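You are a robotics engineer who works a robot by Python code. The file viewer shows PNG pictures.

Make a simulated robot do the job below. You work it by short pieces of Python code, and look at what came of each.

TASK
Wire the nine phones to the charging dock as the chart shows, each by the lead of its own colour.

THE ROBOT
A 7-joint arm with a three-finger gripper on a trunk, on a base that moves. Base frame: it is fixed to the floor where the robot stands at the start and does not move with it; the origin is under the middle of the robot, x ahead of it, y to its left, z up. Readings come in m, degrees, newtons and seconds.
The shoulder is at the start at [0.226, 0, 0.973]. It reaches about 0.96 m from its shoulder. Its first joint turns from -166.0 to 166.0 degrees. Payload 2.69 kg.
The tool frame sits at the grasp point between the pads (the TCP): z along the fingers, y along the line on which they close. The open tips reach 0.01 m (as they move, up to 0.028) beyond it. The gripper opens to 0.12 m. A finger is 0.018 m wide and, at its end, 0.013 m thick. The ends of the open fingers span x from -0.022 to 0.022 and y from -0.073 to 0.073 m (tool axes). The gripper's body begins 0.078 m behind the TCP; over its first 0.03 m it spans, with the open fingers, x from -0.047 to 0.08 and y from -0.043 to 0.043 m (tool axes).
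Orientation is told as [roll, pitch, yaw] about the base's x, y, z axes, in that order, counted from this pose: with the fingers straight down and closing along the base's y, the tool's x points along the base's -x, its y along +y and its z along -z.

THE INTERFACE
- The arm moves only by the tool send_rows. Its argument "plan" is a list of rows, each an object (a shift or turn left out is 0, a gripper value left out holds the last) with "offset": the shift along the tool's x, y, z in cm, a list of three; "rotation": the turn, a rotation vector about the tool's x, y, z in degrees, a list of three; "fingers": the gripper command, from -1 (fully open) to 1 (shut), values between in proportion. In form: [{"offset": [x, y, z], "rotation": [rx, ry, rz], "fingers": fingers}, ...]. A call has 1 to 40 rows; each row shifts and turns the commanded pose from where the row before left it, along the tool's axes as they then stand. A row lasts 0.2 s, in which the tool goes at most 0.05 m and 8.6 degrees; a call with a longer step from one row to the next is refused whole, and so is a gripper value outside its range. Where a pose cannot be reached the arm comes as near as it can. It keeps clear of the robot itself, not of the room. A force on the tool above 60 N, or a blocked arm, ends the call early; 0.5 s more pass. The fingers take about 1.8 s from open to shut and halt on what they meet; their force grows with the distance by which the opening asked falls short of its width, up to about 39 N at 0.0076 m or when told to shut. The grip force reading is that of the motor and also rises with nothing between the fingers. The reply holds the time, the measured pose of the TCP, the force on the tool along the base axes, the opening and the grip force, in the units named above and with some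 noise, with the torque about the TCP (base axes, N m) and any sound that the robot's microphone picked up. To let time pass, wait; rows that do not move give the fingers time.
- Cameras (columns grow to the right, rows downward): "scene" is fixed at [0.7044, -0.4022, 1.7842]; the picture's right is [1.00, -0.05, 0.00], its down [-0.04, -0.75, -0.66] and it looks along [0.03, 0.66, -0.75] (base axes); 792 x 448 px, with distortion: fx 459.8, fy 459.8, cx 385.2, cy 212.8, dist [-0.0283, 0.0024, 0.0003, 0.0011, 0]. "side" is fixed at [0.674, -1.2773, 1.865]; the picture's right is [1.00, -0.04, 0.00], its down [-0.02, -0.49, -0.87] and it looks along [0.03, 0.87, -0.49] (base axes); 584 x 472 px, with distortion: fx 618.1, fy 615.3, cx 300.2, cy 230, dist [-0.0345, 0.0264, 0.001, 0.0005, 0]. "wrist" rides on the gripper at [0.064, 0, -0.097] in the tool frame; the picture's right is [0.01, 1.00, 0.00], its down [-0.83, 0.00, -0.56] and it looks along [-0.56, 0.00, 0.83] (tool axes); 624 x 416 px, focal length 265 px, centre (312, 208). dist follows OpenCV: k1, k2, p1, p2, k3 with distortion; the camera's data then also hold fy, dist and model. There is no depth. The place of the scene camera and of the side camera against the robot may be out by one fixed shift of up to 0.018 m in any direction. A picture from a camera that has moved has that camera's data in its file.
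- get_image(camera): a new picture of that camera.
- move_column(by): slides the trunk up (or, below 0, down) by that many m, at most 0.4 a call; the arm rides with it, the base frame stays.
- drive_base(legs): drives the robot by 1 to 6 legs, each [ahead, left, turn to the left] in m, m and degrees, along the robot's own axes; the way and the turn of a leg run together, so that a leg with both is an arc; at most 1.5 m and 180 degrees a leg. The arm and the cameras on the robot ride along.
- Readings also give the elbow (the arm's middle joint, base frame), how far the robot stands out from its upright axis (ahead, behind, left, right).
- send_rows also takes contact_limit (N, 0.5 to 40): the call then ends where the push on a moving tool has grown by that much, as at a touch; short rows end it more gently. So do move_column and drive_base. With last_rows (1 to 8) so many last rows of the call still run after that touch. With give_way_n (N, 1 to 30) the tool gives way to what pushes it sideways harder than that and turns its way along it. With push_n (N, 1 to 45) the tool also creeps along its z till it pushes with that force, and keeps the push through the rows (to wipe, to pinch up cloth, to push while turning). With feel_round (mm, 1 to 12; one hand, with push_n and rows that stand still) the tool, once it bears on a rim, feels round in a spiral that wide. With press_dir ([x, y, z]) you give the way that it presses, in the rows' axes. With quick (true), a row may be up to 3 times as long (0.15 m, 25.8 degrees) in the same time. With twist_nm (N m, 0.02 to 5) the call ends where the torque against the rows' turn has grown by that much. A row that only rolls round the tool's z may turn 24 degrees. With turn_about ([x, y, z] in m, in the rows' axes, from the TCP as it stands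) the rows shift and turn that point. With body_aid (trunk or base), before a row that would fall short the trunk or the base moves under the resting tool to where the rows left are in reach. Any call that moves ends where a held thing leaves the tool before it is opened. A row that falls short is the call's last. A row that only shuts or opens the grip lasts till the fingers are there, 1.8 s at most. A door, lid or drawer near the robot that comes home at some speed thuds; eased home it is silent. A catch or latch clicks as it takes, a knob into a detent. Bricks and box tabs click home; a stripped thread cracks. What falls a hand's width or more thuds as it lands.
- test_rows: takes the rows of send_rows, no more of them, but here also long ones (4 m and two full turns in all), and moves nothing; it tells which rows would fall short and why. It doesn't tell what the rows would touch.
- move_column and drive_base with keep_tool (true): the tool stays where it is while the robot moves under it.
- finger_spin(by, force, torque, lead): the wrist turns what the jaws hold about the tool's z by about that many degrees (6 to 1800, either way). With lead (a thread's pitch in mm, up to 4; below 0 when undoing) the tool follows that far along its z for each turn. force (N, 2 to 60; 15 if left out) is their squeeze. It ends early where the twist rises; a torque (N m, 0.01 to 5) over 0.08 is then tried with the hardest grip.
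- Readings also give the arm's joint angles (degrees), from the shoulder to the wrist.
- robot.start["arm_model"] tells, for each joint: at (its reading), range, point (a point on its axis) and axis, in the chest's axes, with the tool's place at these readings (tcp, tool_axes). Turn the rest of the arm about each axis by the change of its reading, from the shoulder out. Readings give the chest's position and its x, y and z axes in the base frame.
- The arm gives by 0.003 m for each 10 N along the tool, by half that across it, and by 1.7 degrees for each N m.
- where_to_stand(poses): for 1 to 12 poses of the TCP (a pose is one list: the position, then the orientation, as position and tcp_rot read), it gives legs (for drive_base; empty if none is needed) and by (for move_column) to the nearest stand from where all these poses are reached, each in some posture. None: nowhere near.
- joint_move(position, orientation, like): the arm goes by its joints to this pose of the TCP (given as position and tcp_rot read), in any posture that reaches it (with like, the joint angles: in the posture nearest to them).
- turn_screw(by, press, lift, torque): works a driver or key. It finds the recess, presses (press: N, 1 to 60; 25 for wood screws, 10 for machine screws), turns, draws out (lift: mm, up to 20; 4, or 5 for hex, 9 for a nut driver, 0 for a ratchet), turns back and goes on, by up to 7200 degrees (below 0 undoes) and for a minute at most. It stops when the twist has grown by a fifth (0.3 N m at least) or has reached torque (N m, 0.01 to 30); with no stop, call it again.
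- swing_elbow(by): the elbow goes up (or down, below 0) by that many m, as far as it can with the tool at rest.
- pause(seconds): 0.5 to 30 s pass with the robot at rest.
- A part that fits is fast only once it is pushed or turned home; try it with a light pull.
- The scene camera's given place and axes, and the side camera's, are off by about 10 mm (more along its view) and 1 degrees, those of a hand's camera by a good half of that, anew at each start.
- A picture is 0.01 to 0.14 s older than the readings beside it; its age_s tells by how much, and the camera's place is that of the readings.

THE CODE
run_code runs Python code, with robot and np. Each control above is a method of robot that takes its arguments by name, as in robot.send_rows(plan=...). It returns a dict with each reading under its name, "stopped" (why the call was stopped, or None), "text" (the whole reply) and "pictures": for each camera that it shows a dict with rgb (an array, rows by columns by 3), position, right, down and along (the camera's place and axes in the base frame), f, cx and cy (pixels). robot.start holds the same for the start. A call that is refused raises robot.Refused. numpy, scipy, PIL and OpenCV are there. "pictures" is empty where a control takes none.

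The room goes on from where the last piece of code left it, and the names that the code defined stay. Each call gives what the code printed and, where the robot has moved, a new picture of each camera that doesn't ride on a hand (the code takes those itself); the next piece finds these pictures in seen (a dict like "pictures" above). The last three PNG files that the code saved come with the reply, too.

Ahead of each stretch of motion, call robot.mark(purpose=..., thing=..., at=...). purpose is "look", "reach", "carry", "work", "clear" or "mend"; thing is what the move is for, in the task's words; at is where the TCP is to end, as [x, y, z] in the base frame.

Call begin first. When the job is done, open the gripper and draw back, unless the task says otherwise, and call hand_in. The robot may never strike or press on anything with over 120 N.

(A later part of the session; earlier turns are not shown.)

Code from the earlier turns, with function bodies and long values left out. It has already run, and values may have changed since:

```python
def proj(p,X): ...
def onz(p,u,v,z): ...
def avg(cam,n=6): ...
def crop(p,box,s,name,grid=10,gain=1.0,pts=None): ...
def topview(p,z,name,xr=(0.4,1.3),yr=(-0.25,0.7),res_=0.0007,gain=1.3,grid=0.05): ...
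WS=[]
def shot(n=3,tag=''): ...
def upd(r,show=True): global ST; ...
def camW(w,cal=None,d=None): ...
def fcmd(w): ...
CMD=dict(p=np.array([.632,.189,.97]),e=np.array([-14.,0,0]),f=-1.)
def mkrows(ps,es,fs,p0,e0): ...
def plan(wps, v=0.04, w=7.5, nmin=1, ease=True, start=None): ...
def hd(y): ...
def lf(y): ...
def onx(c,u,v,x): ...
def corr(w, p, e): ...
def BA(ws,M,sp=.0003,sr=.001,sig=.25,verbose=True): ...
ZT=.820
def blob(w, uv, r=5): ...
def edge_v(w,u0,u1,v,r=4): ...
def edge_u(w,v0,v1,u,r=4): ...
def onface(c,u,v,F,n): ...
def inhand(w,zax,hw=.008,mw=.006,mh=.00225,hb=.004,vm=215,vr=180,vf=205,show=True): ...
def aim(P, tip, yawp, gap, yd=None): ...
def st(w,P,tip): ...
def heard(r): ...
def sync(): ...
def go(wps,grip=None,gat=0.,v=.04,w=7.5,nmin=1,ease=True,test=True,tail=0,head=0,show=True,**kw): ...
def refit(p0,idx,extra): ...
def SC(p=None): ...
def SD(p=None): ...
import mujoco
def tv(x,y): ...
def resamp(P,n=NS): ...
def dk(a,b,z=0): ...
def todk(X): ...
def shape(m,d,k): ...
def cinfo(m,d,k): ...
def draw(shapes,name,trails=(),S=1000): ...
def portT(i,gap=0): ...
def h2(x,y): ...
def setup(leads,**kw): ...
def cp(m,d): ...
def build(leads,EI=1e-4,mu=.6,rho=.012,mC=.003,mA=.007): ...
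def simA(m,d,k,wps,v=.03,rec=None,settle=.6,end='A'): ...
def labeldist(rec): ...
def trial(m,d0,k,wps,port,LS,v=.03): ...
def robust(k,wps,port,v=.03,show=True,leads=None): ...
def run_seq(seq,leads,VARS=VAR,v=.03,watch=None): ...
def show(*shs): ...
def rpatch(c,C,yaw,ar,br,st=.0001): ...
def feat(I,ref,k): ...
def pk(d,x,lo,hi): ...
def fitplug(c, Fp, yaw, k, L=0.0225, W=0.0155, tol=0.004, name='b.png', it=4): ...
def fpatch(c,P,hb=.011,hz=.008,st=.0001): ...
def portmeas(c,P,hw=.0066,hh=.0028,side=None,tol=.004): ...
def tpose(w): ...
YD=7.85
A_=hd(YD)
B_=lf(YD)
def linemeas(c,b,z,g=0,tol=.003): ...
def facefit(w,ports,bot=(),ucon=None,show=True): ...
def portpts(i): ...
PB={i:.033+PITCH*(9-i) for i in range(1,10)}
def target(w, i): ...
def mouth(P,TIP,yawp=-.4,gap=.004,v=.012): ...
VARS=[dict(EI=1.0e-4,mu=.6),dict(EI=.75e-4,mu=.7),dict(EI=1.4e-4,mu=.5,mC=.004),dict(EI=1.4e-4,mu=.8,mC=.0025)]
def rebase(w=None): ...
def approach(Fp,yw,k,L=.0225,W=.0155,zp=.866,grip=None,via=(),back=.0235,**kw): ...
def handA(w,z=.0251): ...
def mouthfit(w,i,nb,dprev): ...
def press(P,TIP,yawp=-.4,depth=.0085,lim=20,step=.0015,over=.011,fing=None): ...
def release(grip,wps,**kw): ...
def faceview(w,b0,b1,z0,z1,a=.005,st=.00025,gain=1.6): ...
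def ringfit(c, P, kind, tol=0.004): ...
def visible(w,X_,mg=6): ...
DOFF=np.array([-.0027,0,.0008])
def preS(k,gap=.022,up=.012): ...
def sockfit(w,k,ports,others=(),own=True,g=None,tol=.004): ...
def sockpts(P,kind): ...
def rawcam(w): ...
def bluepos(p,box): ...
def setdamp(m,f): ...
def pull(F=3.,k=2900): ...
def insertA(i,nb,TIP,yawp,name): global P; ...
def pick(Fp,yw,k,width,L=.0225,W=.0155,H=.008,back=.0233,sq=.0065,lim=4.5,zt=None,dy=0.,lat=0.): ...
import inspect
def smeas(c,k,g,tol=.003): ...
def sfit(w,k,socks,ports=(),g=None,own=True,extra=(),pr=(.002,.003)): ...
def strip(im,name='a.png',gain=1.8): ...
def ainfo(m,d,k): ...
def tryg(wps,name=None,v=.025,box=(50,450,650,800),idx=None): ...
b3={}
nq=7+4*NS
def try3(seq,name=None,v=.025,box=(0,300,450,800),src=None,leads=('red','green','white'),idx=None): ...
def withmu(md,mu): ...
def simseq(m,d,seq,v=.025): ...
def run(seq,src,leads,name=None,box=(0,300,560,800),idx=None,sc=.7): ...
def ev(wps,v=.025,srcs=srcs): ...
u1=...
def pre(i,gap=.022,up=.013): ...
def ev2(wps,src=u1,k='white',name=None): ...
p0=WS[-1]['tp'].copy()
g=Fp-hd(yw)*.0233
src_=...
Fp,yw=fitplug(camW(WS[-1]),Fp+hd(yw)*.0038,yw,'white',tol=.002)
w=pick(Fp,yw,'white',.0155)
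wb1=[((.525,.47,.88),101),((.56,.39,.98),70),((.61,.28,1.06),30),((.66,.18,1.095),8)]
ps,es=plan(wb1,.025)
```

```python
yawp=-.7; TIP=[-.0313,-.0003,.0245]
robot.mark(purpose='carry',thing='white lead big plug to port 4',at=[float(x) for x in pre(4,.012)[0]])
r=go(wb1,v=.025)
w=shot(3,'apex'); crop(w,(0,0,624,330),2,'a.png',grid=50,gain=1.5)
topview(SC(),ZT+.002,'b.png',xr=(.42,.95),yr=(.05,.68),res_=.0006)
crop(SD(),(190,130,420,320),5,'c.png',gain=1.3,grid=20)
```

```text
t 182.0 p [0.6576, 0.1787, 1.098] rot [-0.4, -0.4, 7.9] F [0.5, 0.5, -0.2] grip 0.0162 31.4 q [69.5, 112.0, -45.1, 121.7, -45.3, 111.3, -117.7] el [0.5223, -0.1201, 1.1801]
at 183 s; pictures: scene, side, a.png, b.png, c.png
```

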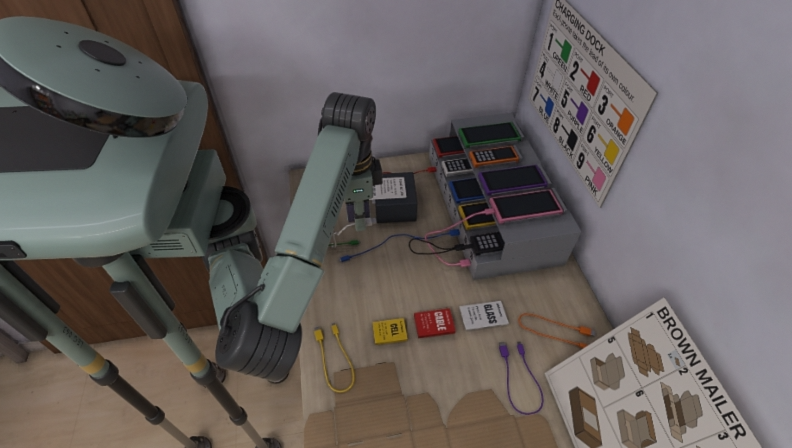

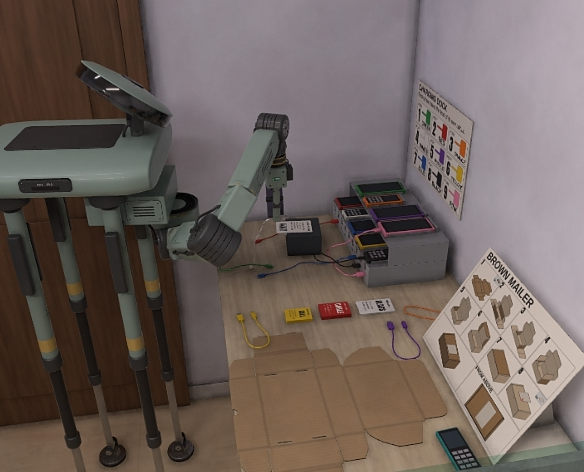

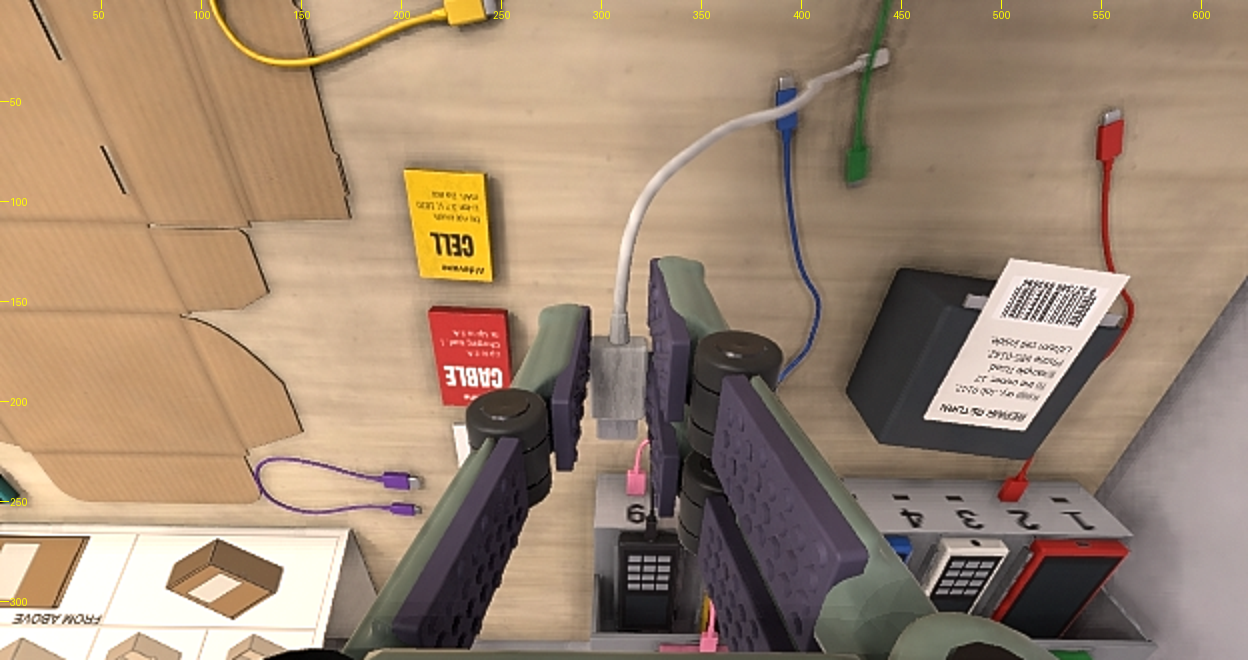

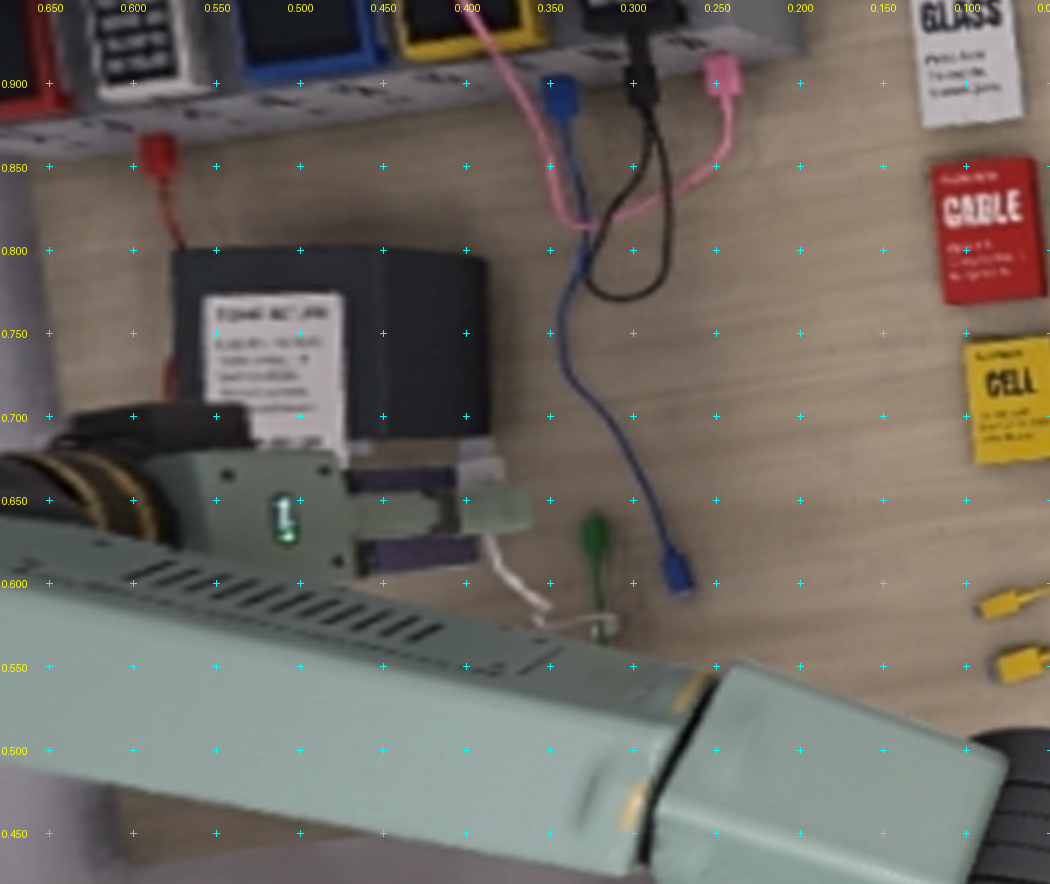

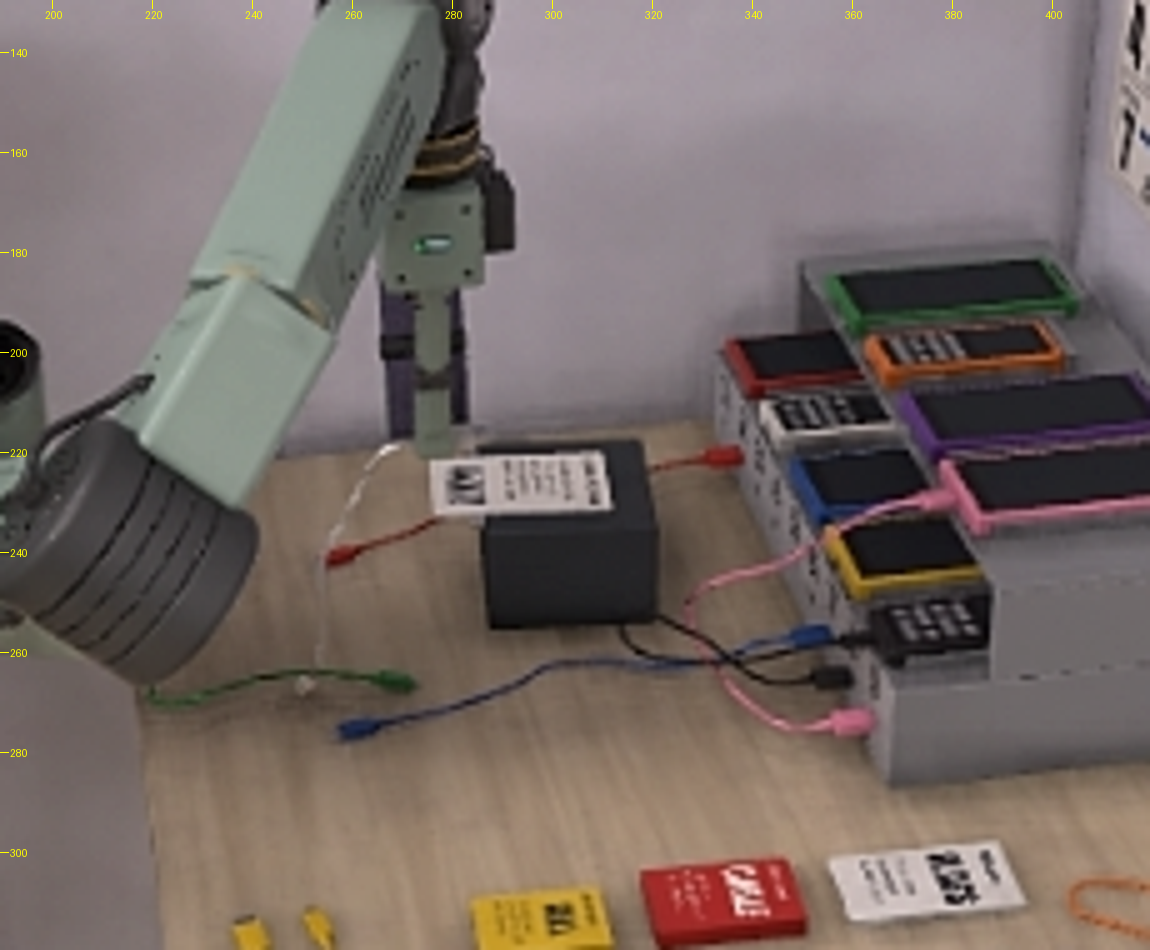

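```python
apx={}
for i,(m,d) in u1.items():
    d=cp(m,d); simA(m,d,'white',wb1,v=.025,settle=1.); apx[i]=(m,d); print(cinfo(m,d,'white'),cinfo(m,d,'green')[0])
print(onz(camW(WS[-1]),436,29,ZT+.006),onz(camW(WS[-1]),428,82,ZT+.006),onz(camW(WS[-1]),392,54,ZT+.006))
tail=[((.83,.355,.915),8),((.838,.41,.892),8),pre(4,.012),(portT(4),YD)]
o_=ev2([((.75,.24,1.03),8)]+tail,src=apx,name='a.png'); print()
o_=ev2([((.74,.19,1.06),8),((.80,.27,1.0),8)]+tail,src=apx,name='b.png')
```

```text
(array([0.582, 0.216, 0.83 ]), array([-0.333,  0.065]), 'hd', 93, 'up', np.float64(-0.35)) [0.597 0.306 0.823]
(array([0.576, 0.315, 0.83 ]), array([-0.325,  0.163]), 'hd', 111, 'up', np.float64(0.0)) [0.621 0.295 0.827]
(array([0.614, 0.124, 0.83 ]), array([-0.314, -0.031]), 'hd', -66, 'up', np.float64(0.16)) [0.605 0.321 0.823]
(array([0.552, 0.286, 0.831]), array([-0.353,  0.138]), 'hd', 131, 'up', np.float64(0.37)) [0.57  0.282 0.841]
(array([0.585, 0.201, 0.829]), array([-0.332,  0.049]), 'hd', 79, 'up', np.float64(-0.08)) [0.625 0.323 0.823]
[0.5753 0.3124 0.826 ] [0.6304 0.3261 0.826 ] [0.6077 0.2701 0.826 ]
    0 C [0.682 0.239 0.824] -138 L 0.045 green (array([0.484, 0.496, 0.824]), 85, np.float64(1.0)) [0.597 0.307 0.823]
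    1 C [0.641 0.347 0.825] -171 L 0.038 green (array([0.482, 0.498, 0.824]), 97, np.float64(1.0)) [0.628 0.293 0.823]
    2 C [0.73  0.216 0.824] -121 L 0.045 green (array([0.486, 0.494, 0.824]), 85, np.float64(1.0)) [0.605 0.322 0.823]
    3 C [0.692 0.234 0.824] -135 L 0.041 green (array([0.484, 0.495, 0.824]), 77, np.float64(1.0)) [0.577 0.299 0.823]
    4 C [0.688 0.235 0.824] -135 L 0.045 green (array([0.481, 0.498, 0.824]), 98, np.float64(1.0)) [0.625 0.324 0.823]

    0 C [0.683 0.239 0.824] -137 L 0.043 green (array([0.484, 0.496, 0.824]), 85, np.float64(1.0)) [0.597 0.308 0.823]
    1 C [0.648 0.3   0.824] -150 L 0.039 green (array([0.482, 0.498, 0.824]), 97, np.float64(1.0)) [0.63  0.307 0.823]
    2 C [0.735 0.214 0.824] -119 L 0.046 green (array([0.486, 0.494, 0.824]), 85, np.float64(1.0)) [0.605 0.322 0.823]
    3 C [0.717 0.22  0.824] -124 L 0.043 green (array([0.484, 0.495, 0.824]), 78, np.float64(1.0)) [0.576 0.295 0.823]
    4 C [0.694 0.232 0.824] -133 L 0.046 green (array([0.481, 0.498, 0.824]), 98, np.float64(1.0)) [0.625 0.324 0.823]
at 183 s; pictures: a.png, b.png
```

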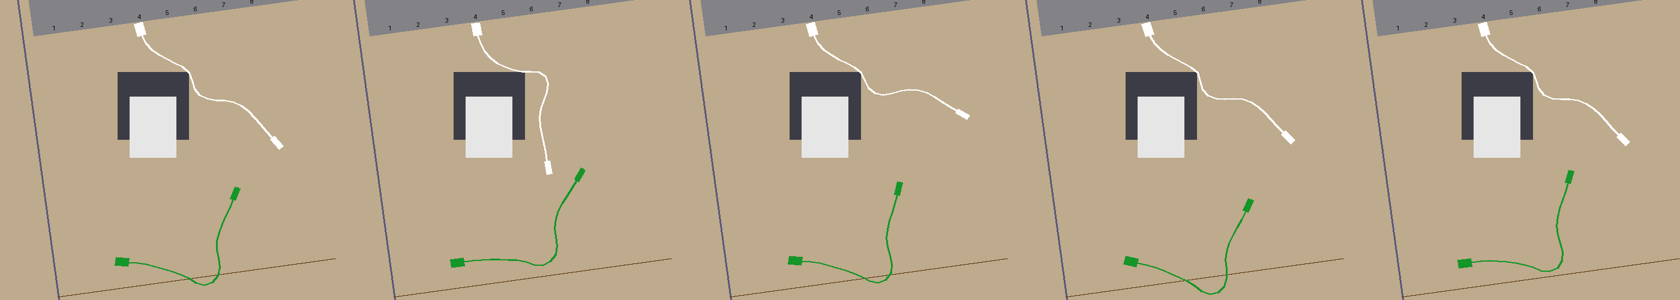

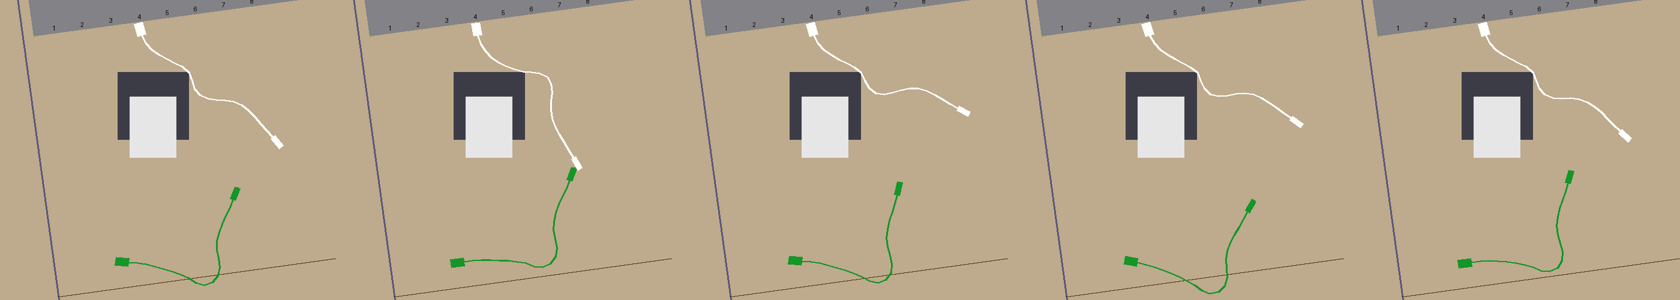

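```python
r=go([((.745,.25,1.03),8),((.802,.33,.96),8),((.835,.375,.908),8),((.84,.42,.892),8),pre(4,.014)],v=.025)
w=shot(4,'pre4'); crop(w,(0,0,624,330),2,'a.png',grid=50,gain=1.5,pts=[proj(camW(w),dk(0,PB[i],.0267)+DOFF) for i in (1,3,4,5,6)])
topview(SC(),ZT+.002,'b.png',xr=(.42,.95),yr=(.05,.68),res_=.0006)
print([i for i in (1,3,4,5,6) if all(visible(w,x+DOFF,3) for x in portpts(i))]); handA(w,.0245)
```

```text
t 187.5 p [0.8326, 0.4576, 0.8872] rot [-0.1, -0.3, 8.0] F [0.2, 0.0, 0.3] grip 0.0162 31.4 q [16.4, 106.1, -90.0, 95.1, -74.2, 88.7, -109.4] el [0.7259, 0.1104, 1.1239]  
[1, 6]
front v 209.1 x -0.0221 metal y -0.0006
at 188 s; pictures: scene, side, a.png, b.png
```

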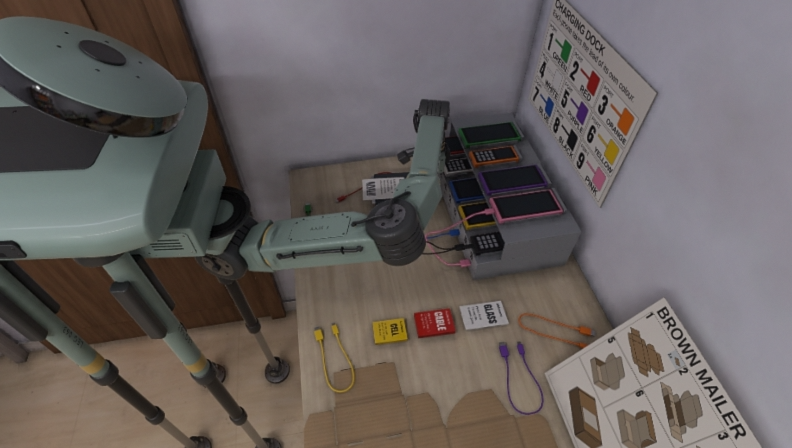

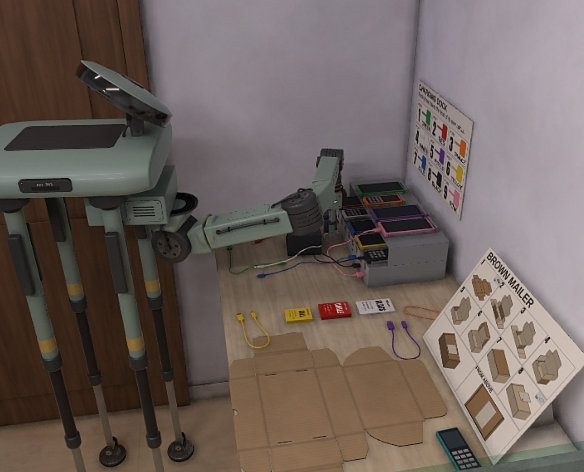

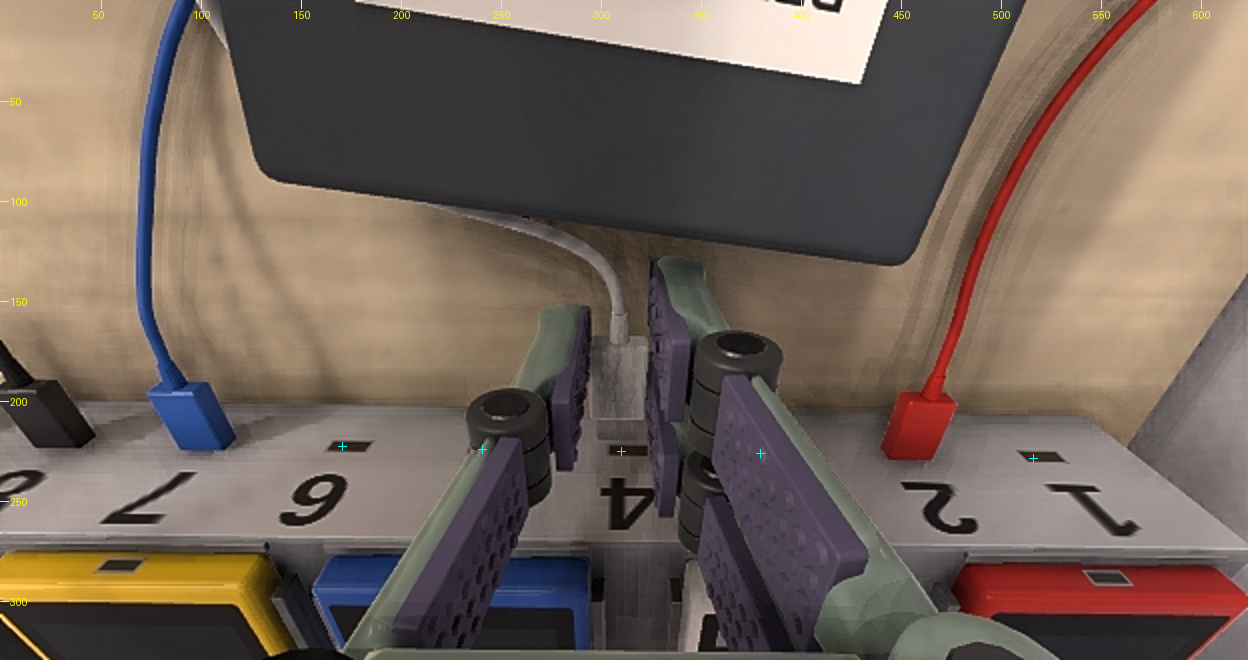

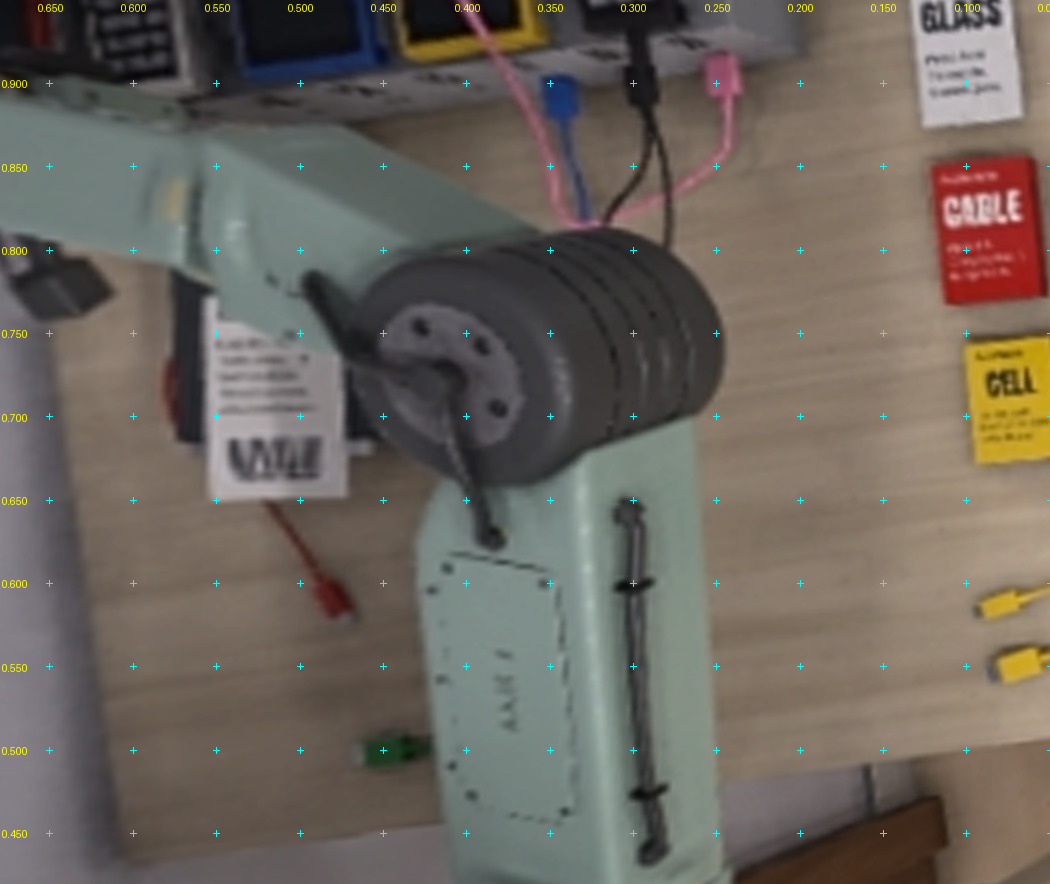

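```python
w['g']=DOFF+B_*.0024; facefit(w,[1,6,4]); P=target(w,4); print(st(w,P,TIP))
TIP=[-.0313,-.0005,.0245]
insertA(4,[1,6],TIP,yawp,'white')
```

```text
pre4 d [ 0.0035 -0.0021 -0.001  -0.0009 -0.0001 -0.0026] res [-0.2  0.1 -0.3 -0.1  0.4 -0.1]
(array([-17.11,  -4.2 ,  15.09]), array([ 8.08, -0.23, -0.14]))
t 188.3 p [0.8451, 0.4646, 0.8721] rot [0.0, -0.2, 8.0] F [0.0, 0.0, 0.7] grip 0.0162 31.8 q [14.7, 104.7, -91.6, 92.2, -75.6, 87.9, -110.8] el [0.7329, 0.1238, 1.1132]  
tip-port (array([-2.73,  0.14,  0.61]), array([ 8.07, -0.24, -0.16]))
mouth d [ 0.0027 -0.0015 -0.0013 -0.0021 -0.0003 -0.0042] res [-0.3  0.1 -0.4 -0.1]
slot 295.4 316.7 top 224.5 pred [306.1055 224.9251]
[0.8809 0.468  0.848 ] (array([-3.43,  0.79,  0.32]), array([ 8.07, -0.24, -0.16]))
t 191.7 p [0.8591, 0.4659, 0.8724] rot [0.1, 1.0, 8.8] F [-4.3, -1.6, 2.3] grip 0.0162 31.8 q [13.7, 104.0, -91.7, 88.5, -75.0, 89.0, -114.3] el [0.7323, 0.1298, 1.1081] STOP stopped in row 15: the force on the tool changed by as much as was asked; the commanded pose now lies on the row's line, as far along as the tool got
['heard: snap'] [-0.03, 0.03, -0.01]
tip-port (array([ 8.46,  1.48, -0.72]), array([8.97, 1.05, 0.15]))
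t 192.9 p [0.8586, 0.4657, 0.872] rot [0.6, 0.0, 8.8] F [1.8, 5.7, -0.2] grip 0.0162 32.1 q [14.4, 104.1, -91.6, 89.8, -75.7, 88.1, -113.7] el [0.7358, 0.1235, 1.1067]  
(array([ 7.74,  1.36, -0.51]), array([8.89, 0.01, 0.42]))
at 193 s; pictures: scene, side, a.png
```

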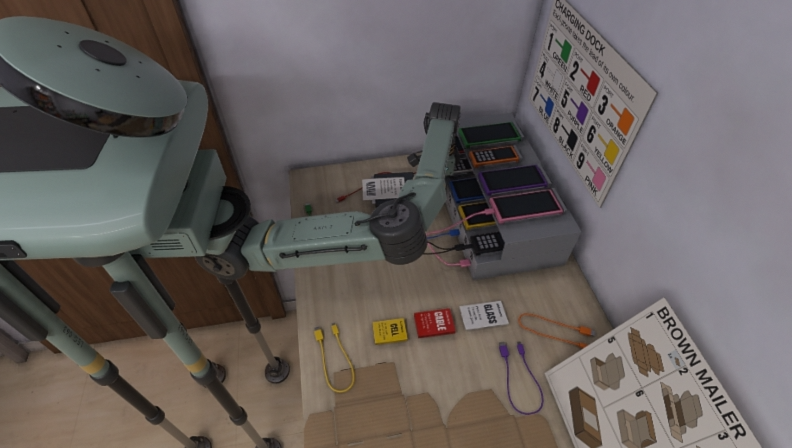

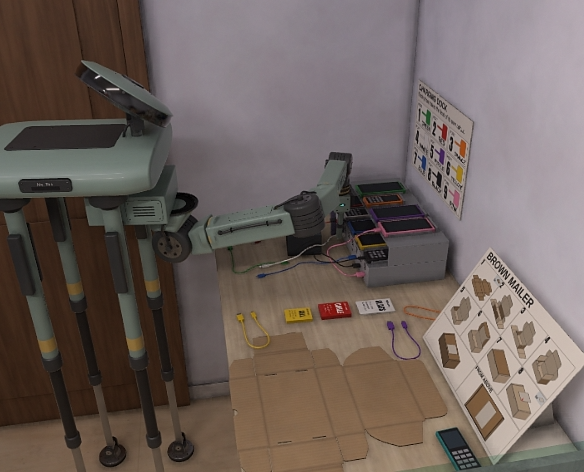

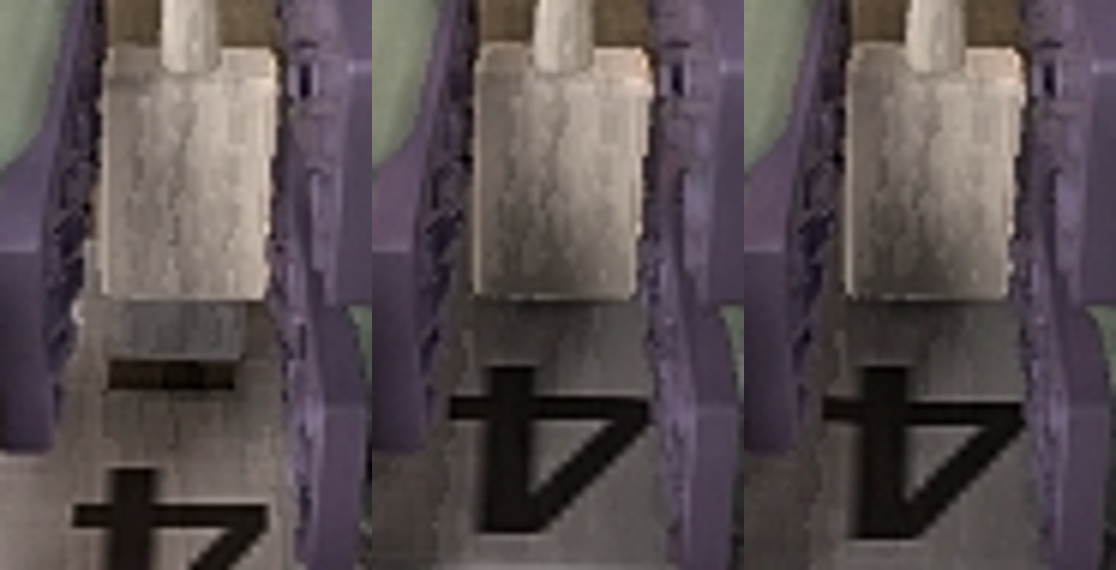

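```python
def clear(thing,grip,up=.075,back=.012):
    p0=CMD['p'].copy(); robot.mark(purpose='clear',thing=thing,at=[float(x) for x in p0+[0,0,up]-A_*back])
    return [(p0+[0,0,.02]-A_*.001,YD),(p0+[0,0,up]-A_*back,None)]
def go2(w1,w2,mark,**kw):
    # one flowing path; the mark changes after the first part
    ps,es=plan(w1+w2,kw.pop('v',.04)); ps=[CMD['p']]+list(ps); es=[CMD['e']]+list(es); g=kw.pop('grip',None); n=len(ps)
    fs=[None]*n
    for (g_,at) in (g if isinstance(g,list) else [(g,0)]):
        for i in range(min(int(at*n),n-1),n): fs[i]=g_
    rows=mkrows(ps,es,fs,CMD['p'],CMD['e']); t=robot.test_rows(plan=rows[:40])['text']
    if not t.startswith('every row is in reach'): print('TEST:',t); return None
    robot.mark(**mark)
    r=upd(robot.send_rows(plan=rows,**kw))
    if heard(r): print(heard(r))
    if r['stopped']: sync()
    else: CMD['p']=np.array(ps[-1]); CMD['e']=np.array(es[-1])
    return r
p0=CMD['p'].copy()
r=go2([(p0+[0,0,.02]-A_*.001,YD),(p0+[0,0,.085]-A_*.012,None)],[((.74,.465,.985),30),((.58,.45,.975),72),((.502,.432,.915),92)],dict(purpose='reach',thing='green lead big plug',at=[.5,.435,.848]),grip=fcmd(.026))
w=shot(4,'h'); crop(w,(0,0,624,330),2,'a.png',grid=50,gain=1.5)
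topview(camW(w),ZT+.004,'c.png',xr=(.42,.75),yr=(.25,.6),res_=.0005)
```

```text
t 197.4 p [0.5023, 0.4309, 0.9161] rot [-0.1, 0.0, 92.0] F [0.0, -0.3, -0.1] grip 0.0259 0.1 q [9.6, 105.3, -68.7, 140.7, -64.1, 91.2, -137.6] el [0.7295, 0.1522, 1.1274]
at 197 s; pictures: scene, side, a.png, c.png
```

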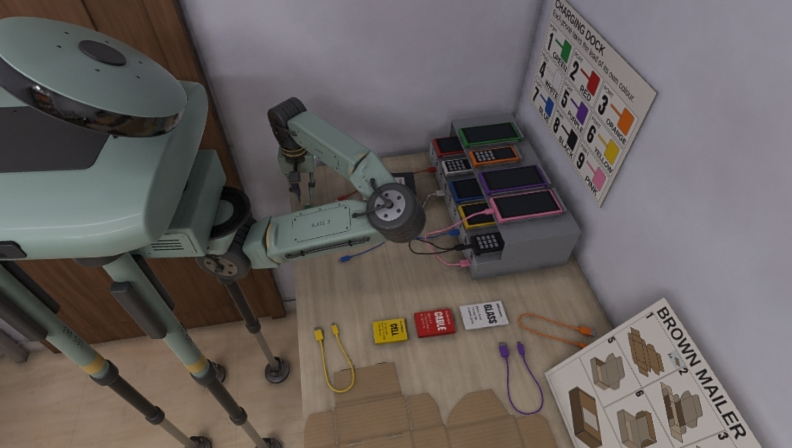

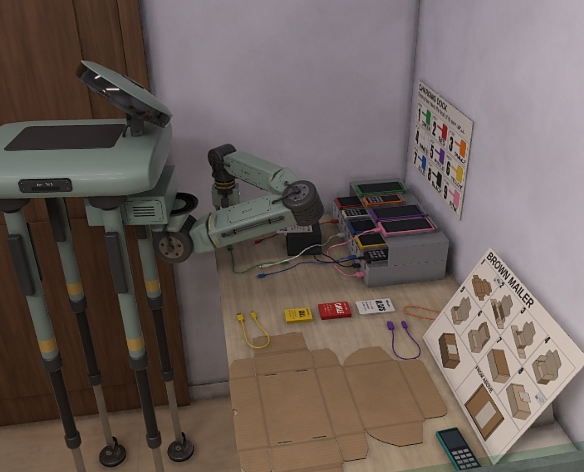

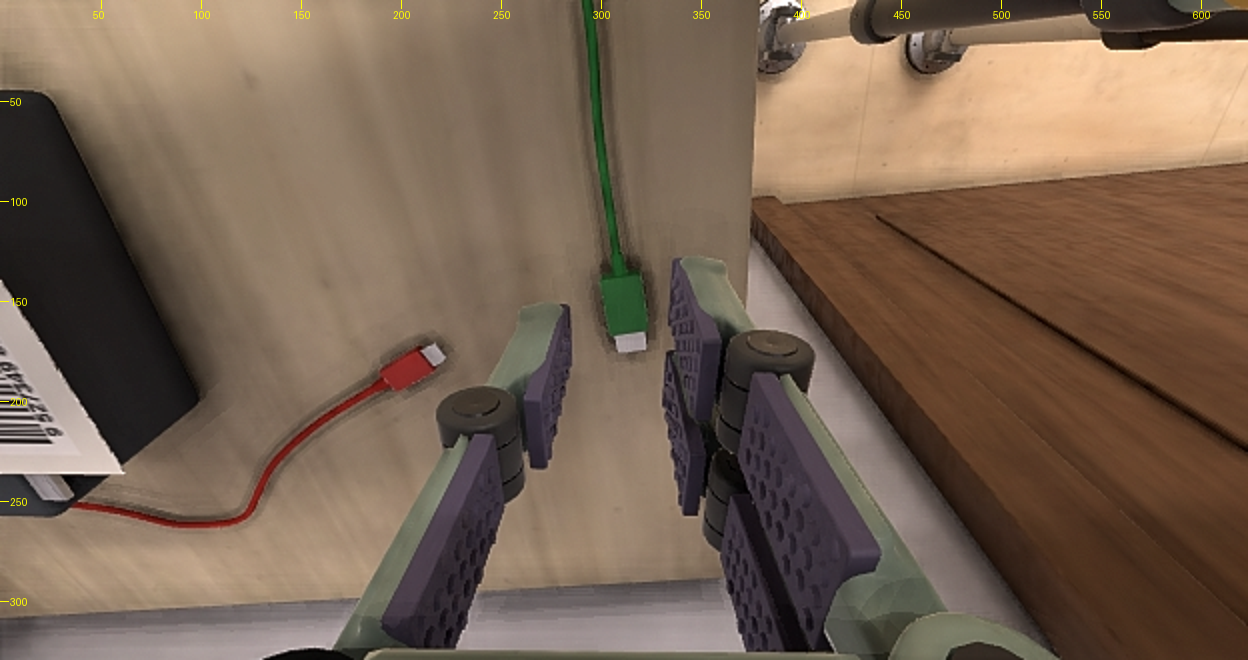

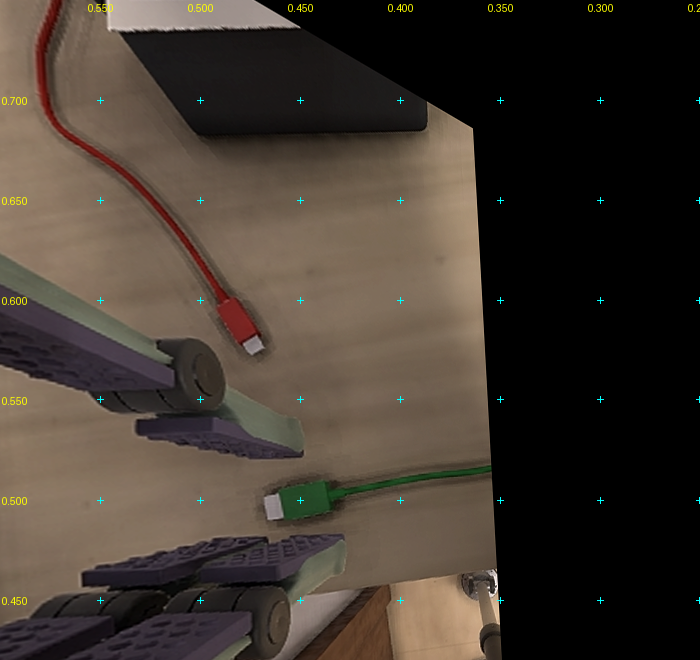

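```python
sd=SD(avg('side',8)); crop(sd,(215,225,365,295),8,'a.png',gain=1.4,grid=10)
topview(sd,ZT+.003,'c.png',xr=(.44,.93),yr=(.15,.5),res_=.0005)
Fp,yw=fitplug(camW(w),[.498,.458,ZT+.008],99,'green',tol=.005)
```

```text
front [0.4978 0.4572 0.828 ] yaw 101.6 W 0.0158 L 0.0246 scatter 0.00015
at 197 s; pictures: a.png, c.png, b.png
```

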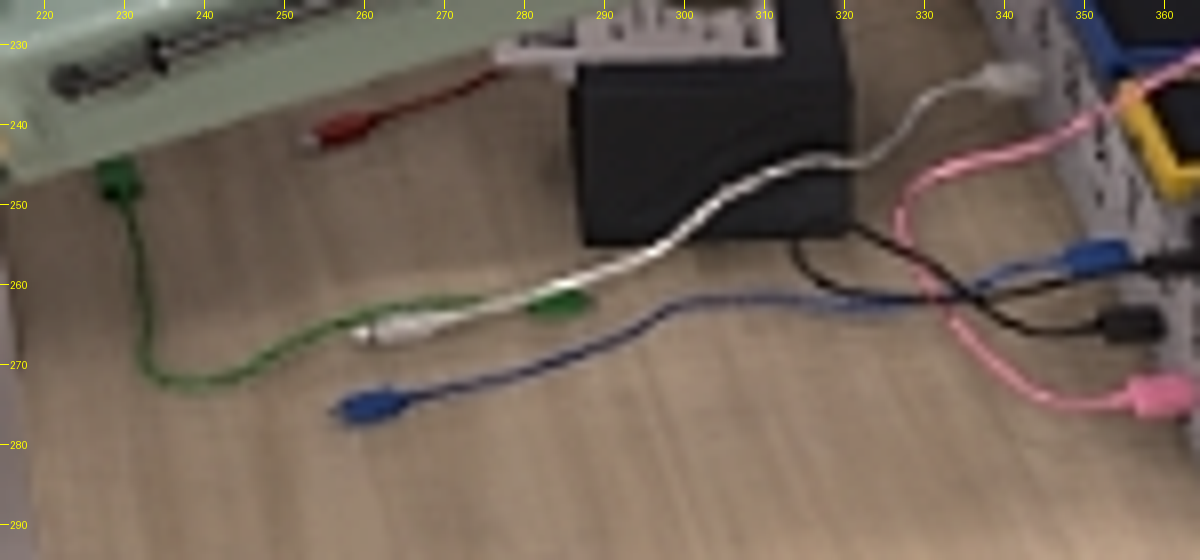

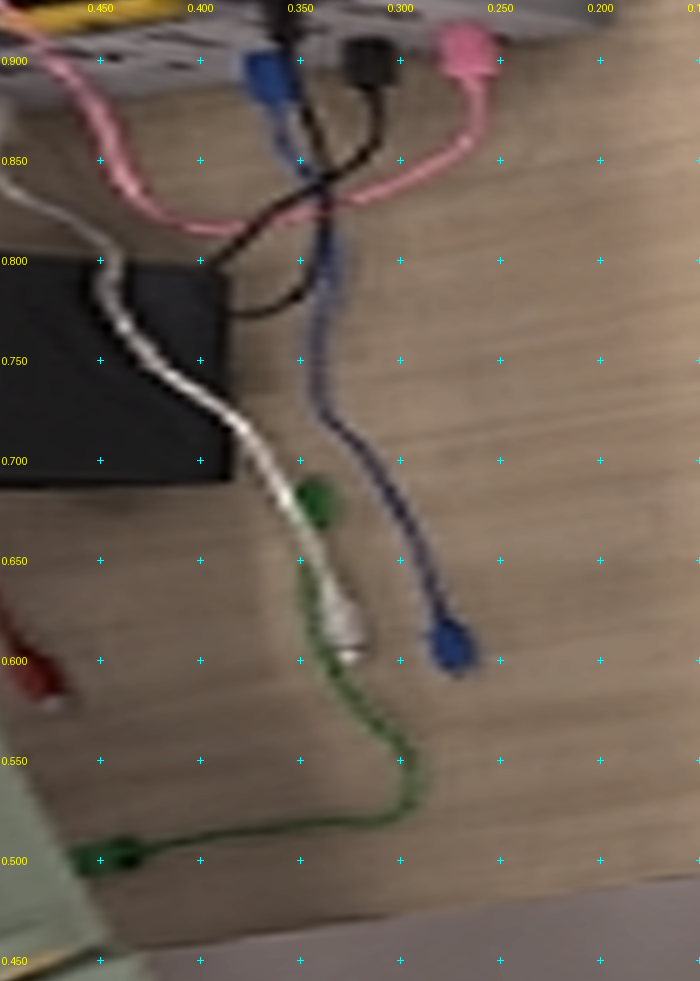

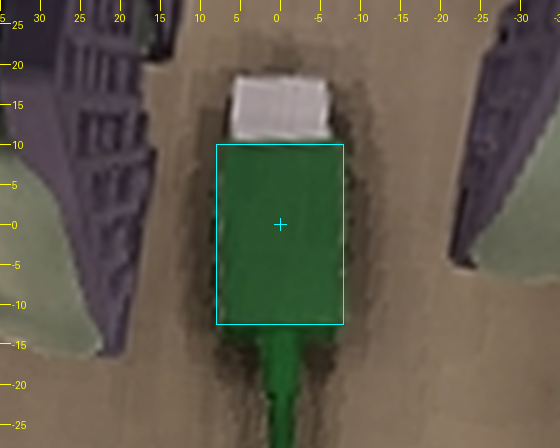

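```python
rg={}
for i,va in enumerate(VARS):
    m,d=setup(['red','green'],**va); setdamp(m,.02); m3,d3=b3[1]
    d.qpos[:nq]=d3.qpos[:nq]; d.mocap_pos[0]=d3.mocap_pos[0]; d.mocap_quat[0]=d3.mocap_quat[0]; d.eq_active[0]=1
    m2,d2=o_[1]; d.qpos[nq:2*nq]=u1[1][1].qpos[:nq]; d.qvel[:]=0; mujoco.mj_step(m,d,100)
    simseq(m,d,[('green',[((.502,.434,.8495),101)],{'rel':True})]); simseq(m,d,[('green',[((.67,.342,.85),0)],{'rel':True,'end':'C'})])
    rg[i]=(m,d); print(ainfo(m,d,'green'),cinfo(m,d,'green'),cinfo(m,d,'red'))
RG=('red','green')
gt=[((.65,.585,1.04),8),((.75,.597,.95),8),pre(1,.018),(portT(1),YD)]
ga=[((.50,.44,.88),100),((.50,.47,1.0),60),((.53,.52,1.09),15),((.58,.56,1.095),8)]+gt
gb=[((.50,.44,.88),100),((.50,.47,1.0),60),((.52,.53,1.10),15),((.57,.565,1.11),8)]+gt
_=run([('green',ga,{})],rg,RG,'a.png',box=(0,300,450,800),sc=.85)
_=run([('green',gb,{})],rg,RG,'b.png',box=(0,300,450,800),sc=.85)
```

```text
(array([0.5  , 0.445, 0.824]), 103, np.float64(1.0)) (array([0.68 , 0.345, 0.823]), array([-0.219,  0.178]), 'hd', 12, 'up', np.float64(1.0)) (array([0.604, 0.483, 0.823]), array([-0.275,  0.326]), 'hd', -142, 'up', np.float64(1.0))
(array([0.5  , 0.445, 0.824]), 100, np.float64(1.0)) (array([0.68 , 0.344, 0.823]), array([-0.219,  0.178]), 'hd', 10, 'up', np.float64(1.0)) (array([0.588, 0.485, 0.823]), array([-0.29,  0.33]), 'hd', -151, 'up', np.float64(1.0))
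(array([0.501, 0.444, 0.824]), 106, np.float64(1.0)) (array([0.679, 0.345, 0.823]), array([-0.219,  0.179]), 'hd', 13, 'up', np.float64(1.0)) (array([0.63 , 0.482, 0.823]), array([-0.249,  0.321]), 'hd', -129, 'up', np.float64(1.0))
(array([0.5  , 0.445, 0.824]), 104, np.float64(1.0)) (array([0.679, 0.345, 0.823]), array([-0.219,  0.179]), 'hd', 13, 'up', np.float64(1.0)) (array([0.623, 0.478, 0.823]), array([-0.257,  0.318]), 'hd', -132, 'up', np.float64(1.0))
0 re A(0.858 0.559 h6 u1.0) C(0.605 0.483 0.823 h-142 u1.0) | gr A(0.852 0.606 h6 u1.0) C(0.599 0.537 0.823 h-146 u1.0)
1 re A(0.858 0.559 h7 u1.0) C(0.590 0.485 0.823 h-150 u1.0) | gr A(0.852 0.606 h7 u1.0) C(0.596 0.524 0.823 h-144 u1.0)
2 re A(0.858 0.558 h4 u1.0) C(0.631 0.482 0.823 h-129 u1.0) | gr A(0.852 0.606 h6 u1.0) C(0.596 0.543 0.823 h-154 u1.0)
3 re A(0.858 0.558 h5 u1.0) C(0.625 0.478 0.823 h-131 u1.0) | gr A(0.852 0.605 h4 u1.0) C(0.614 0.554 0.829 h-154 u0.4)
0 re A(0.858 0.559 h6 u1.0) C(0.605 0.483 0.823 h-142 u1.0) | gr A(0.852 0.606 h6 u1.0) C(0.588 0.550 0.823 h-155 u1.0)
1 re A(0.858 0.559 h7 u1.0) C(0.590 0.485 0.823 h-150 u1.0) | gr A(0.852 0.606 h6 u1.0) C(0.588 0.546 0.823 h-151 u1.0)
2 re A(0.858 0.558 h4 u1.0) C(0.631 0.482 0.823 h-129 u1.0) | gr A(0.852 0.605 h5 u1.0) C(0.590 0.559 0.826 h-160 u0.9)
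3 re A(0.858 0.558 h5 u1.0) C(0.625 0.478 0.823 h-131 u1.0) | gr A(0.852 0.605 h4 u1.0) C(0.613 0.556 0.829 h-154 u0.4)
at 197 s; pictures: a.png, b.png
```

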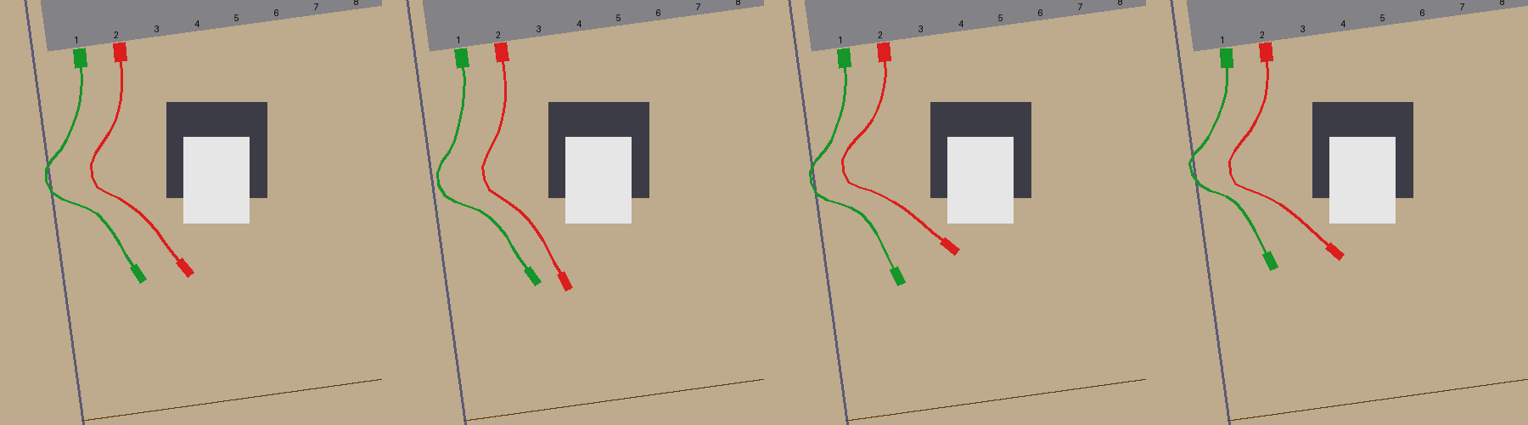

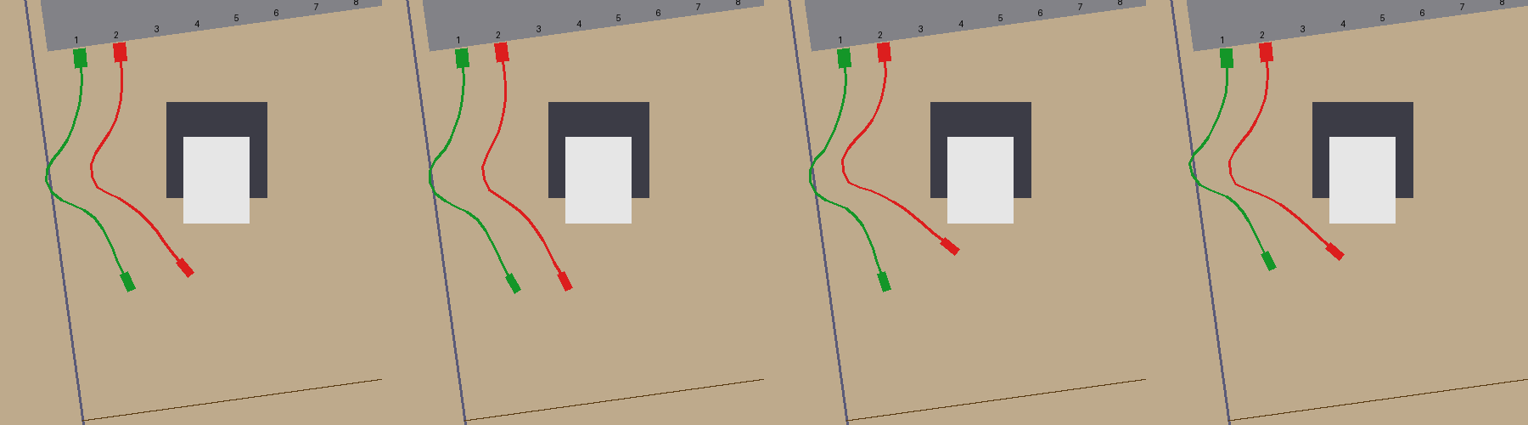

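```python
Fp,yw=approach(Fp,yw,'green',zp=.863,back=.0236)
w=pick(Fp,yw,'green',.0155,back=.0236)
crop(w,(250,120,370,250),6,'a.png',gain=1.6); TIP=handA(w,z=.0245+w['lift'])
```

```text
t 198.2 p [0.5024, 0.4371, 0.8638] rot [-0.1, 0.2, 101.1] F [0.0, 0.4, -0.1] grip 0.0259 0.1 q [7.5, 101.2, -77.6, 142.7, -73.4, 88.8, -144.9] el [0.7394, 0.1644, 1.0996]  
front [0.4969 0.458  0.828 ] yaw 104.9 W 0.0156 L 0.0258 scatter 0.00009
t 200.3 p [0.503, 0.4324, 0.8495] rot [0.2, -0.3, 105.1] F [-0.5, 0.1, -0.5] grip 0.0259 0.0 q [8.5, 99.4, -79.9, 144.1, -76.4, 88.0, -148.6] el [0.7408, 0.1562, 1.0851] STOP stopped in row 8: the force on the tool changed by as much as was asked; the commanded pose now lies on the row's line, as far along as the tool got
front [0.4981 0.4574 0.8271] yaw 103.2 W 0.0160 L 0.0259 scatter 0.00012
front in hand [-0.0242 -0.0005  0.0205] yaw -1.8
t 202.0 p [0.503, 0.4324, 0.8495] rot [0.2, -0.3, 105.1] F [0.2, -0.4, 0.2] grip 0.0165 32.2 q [8.5, 99.4, -79.9, 144.1, -76.4, 88.0, -148.6] el [0.7408, 0.1562, 1.0851]  
front v 212.6 x -0.0246 metal y -0.0011
at 202 s; pictures: scene, side, b.png, a.png
```

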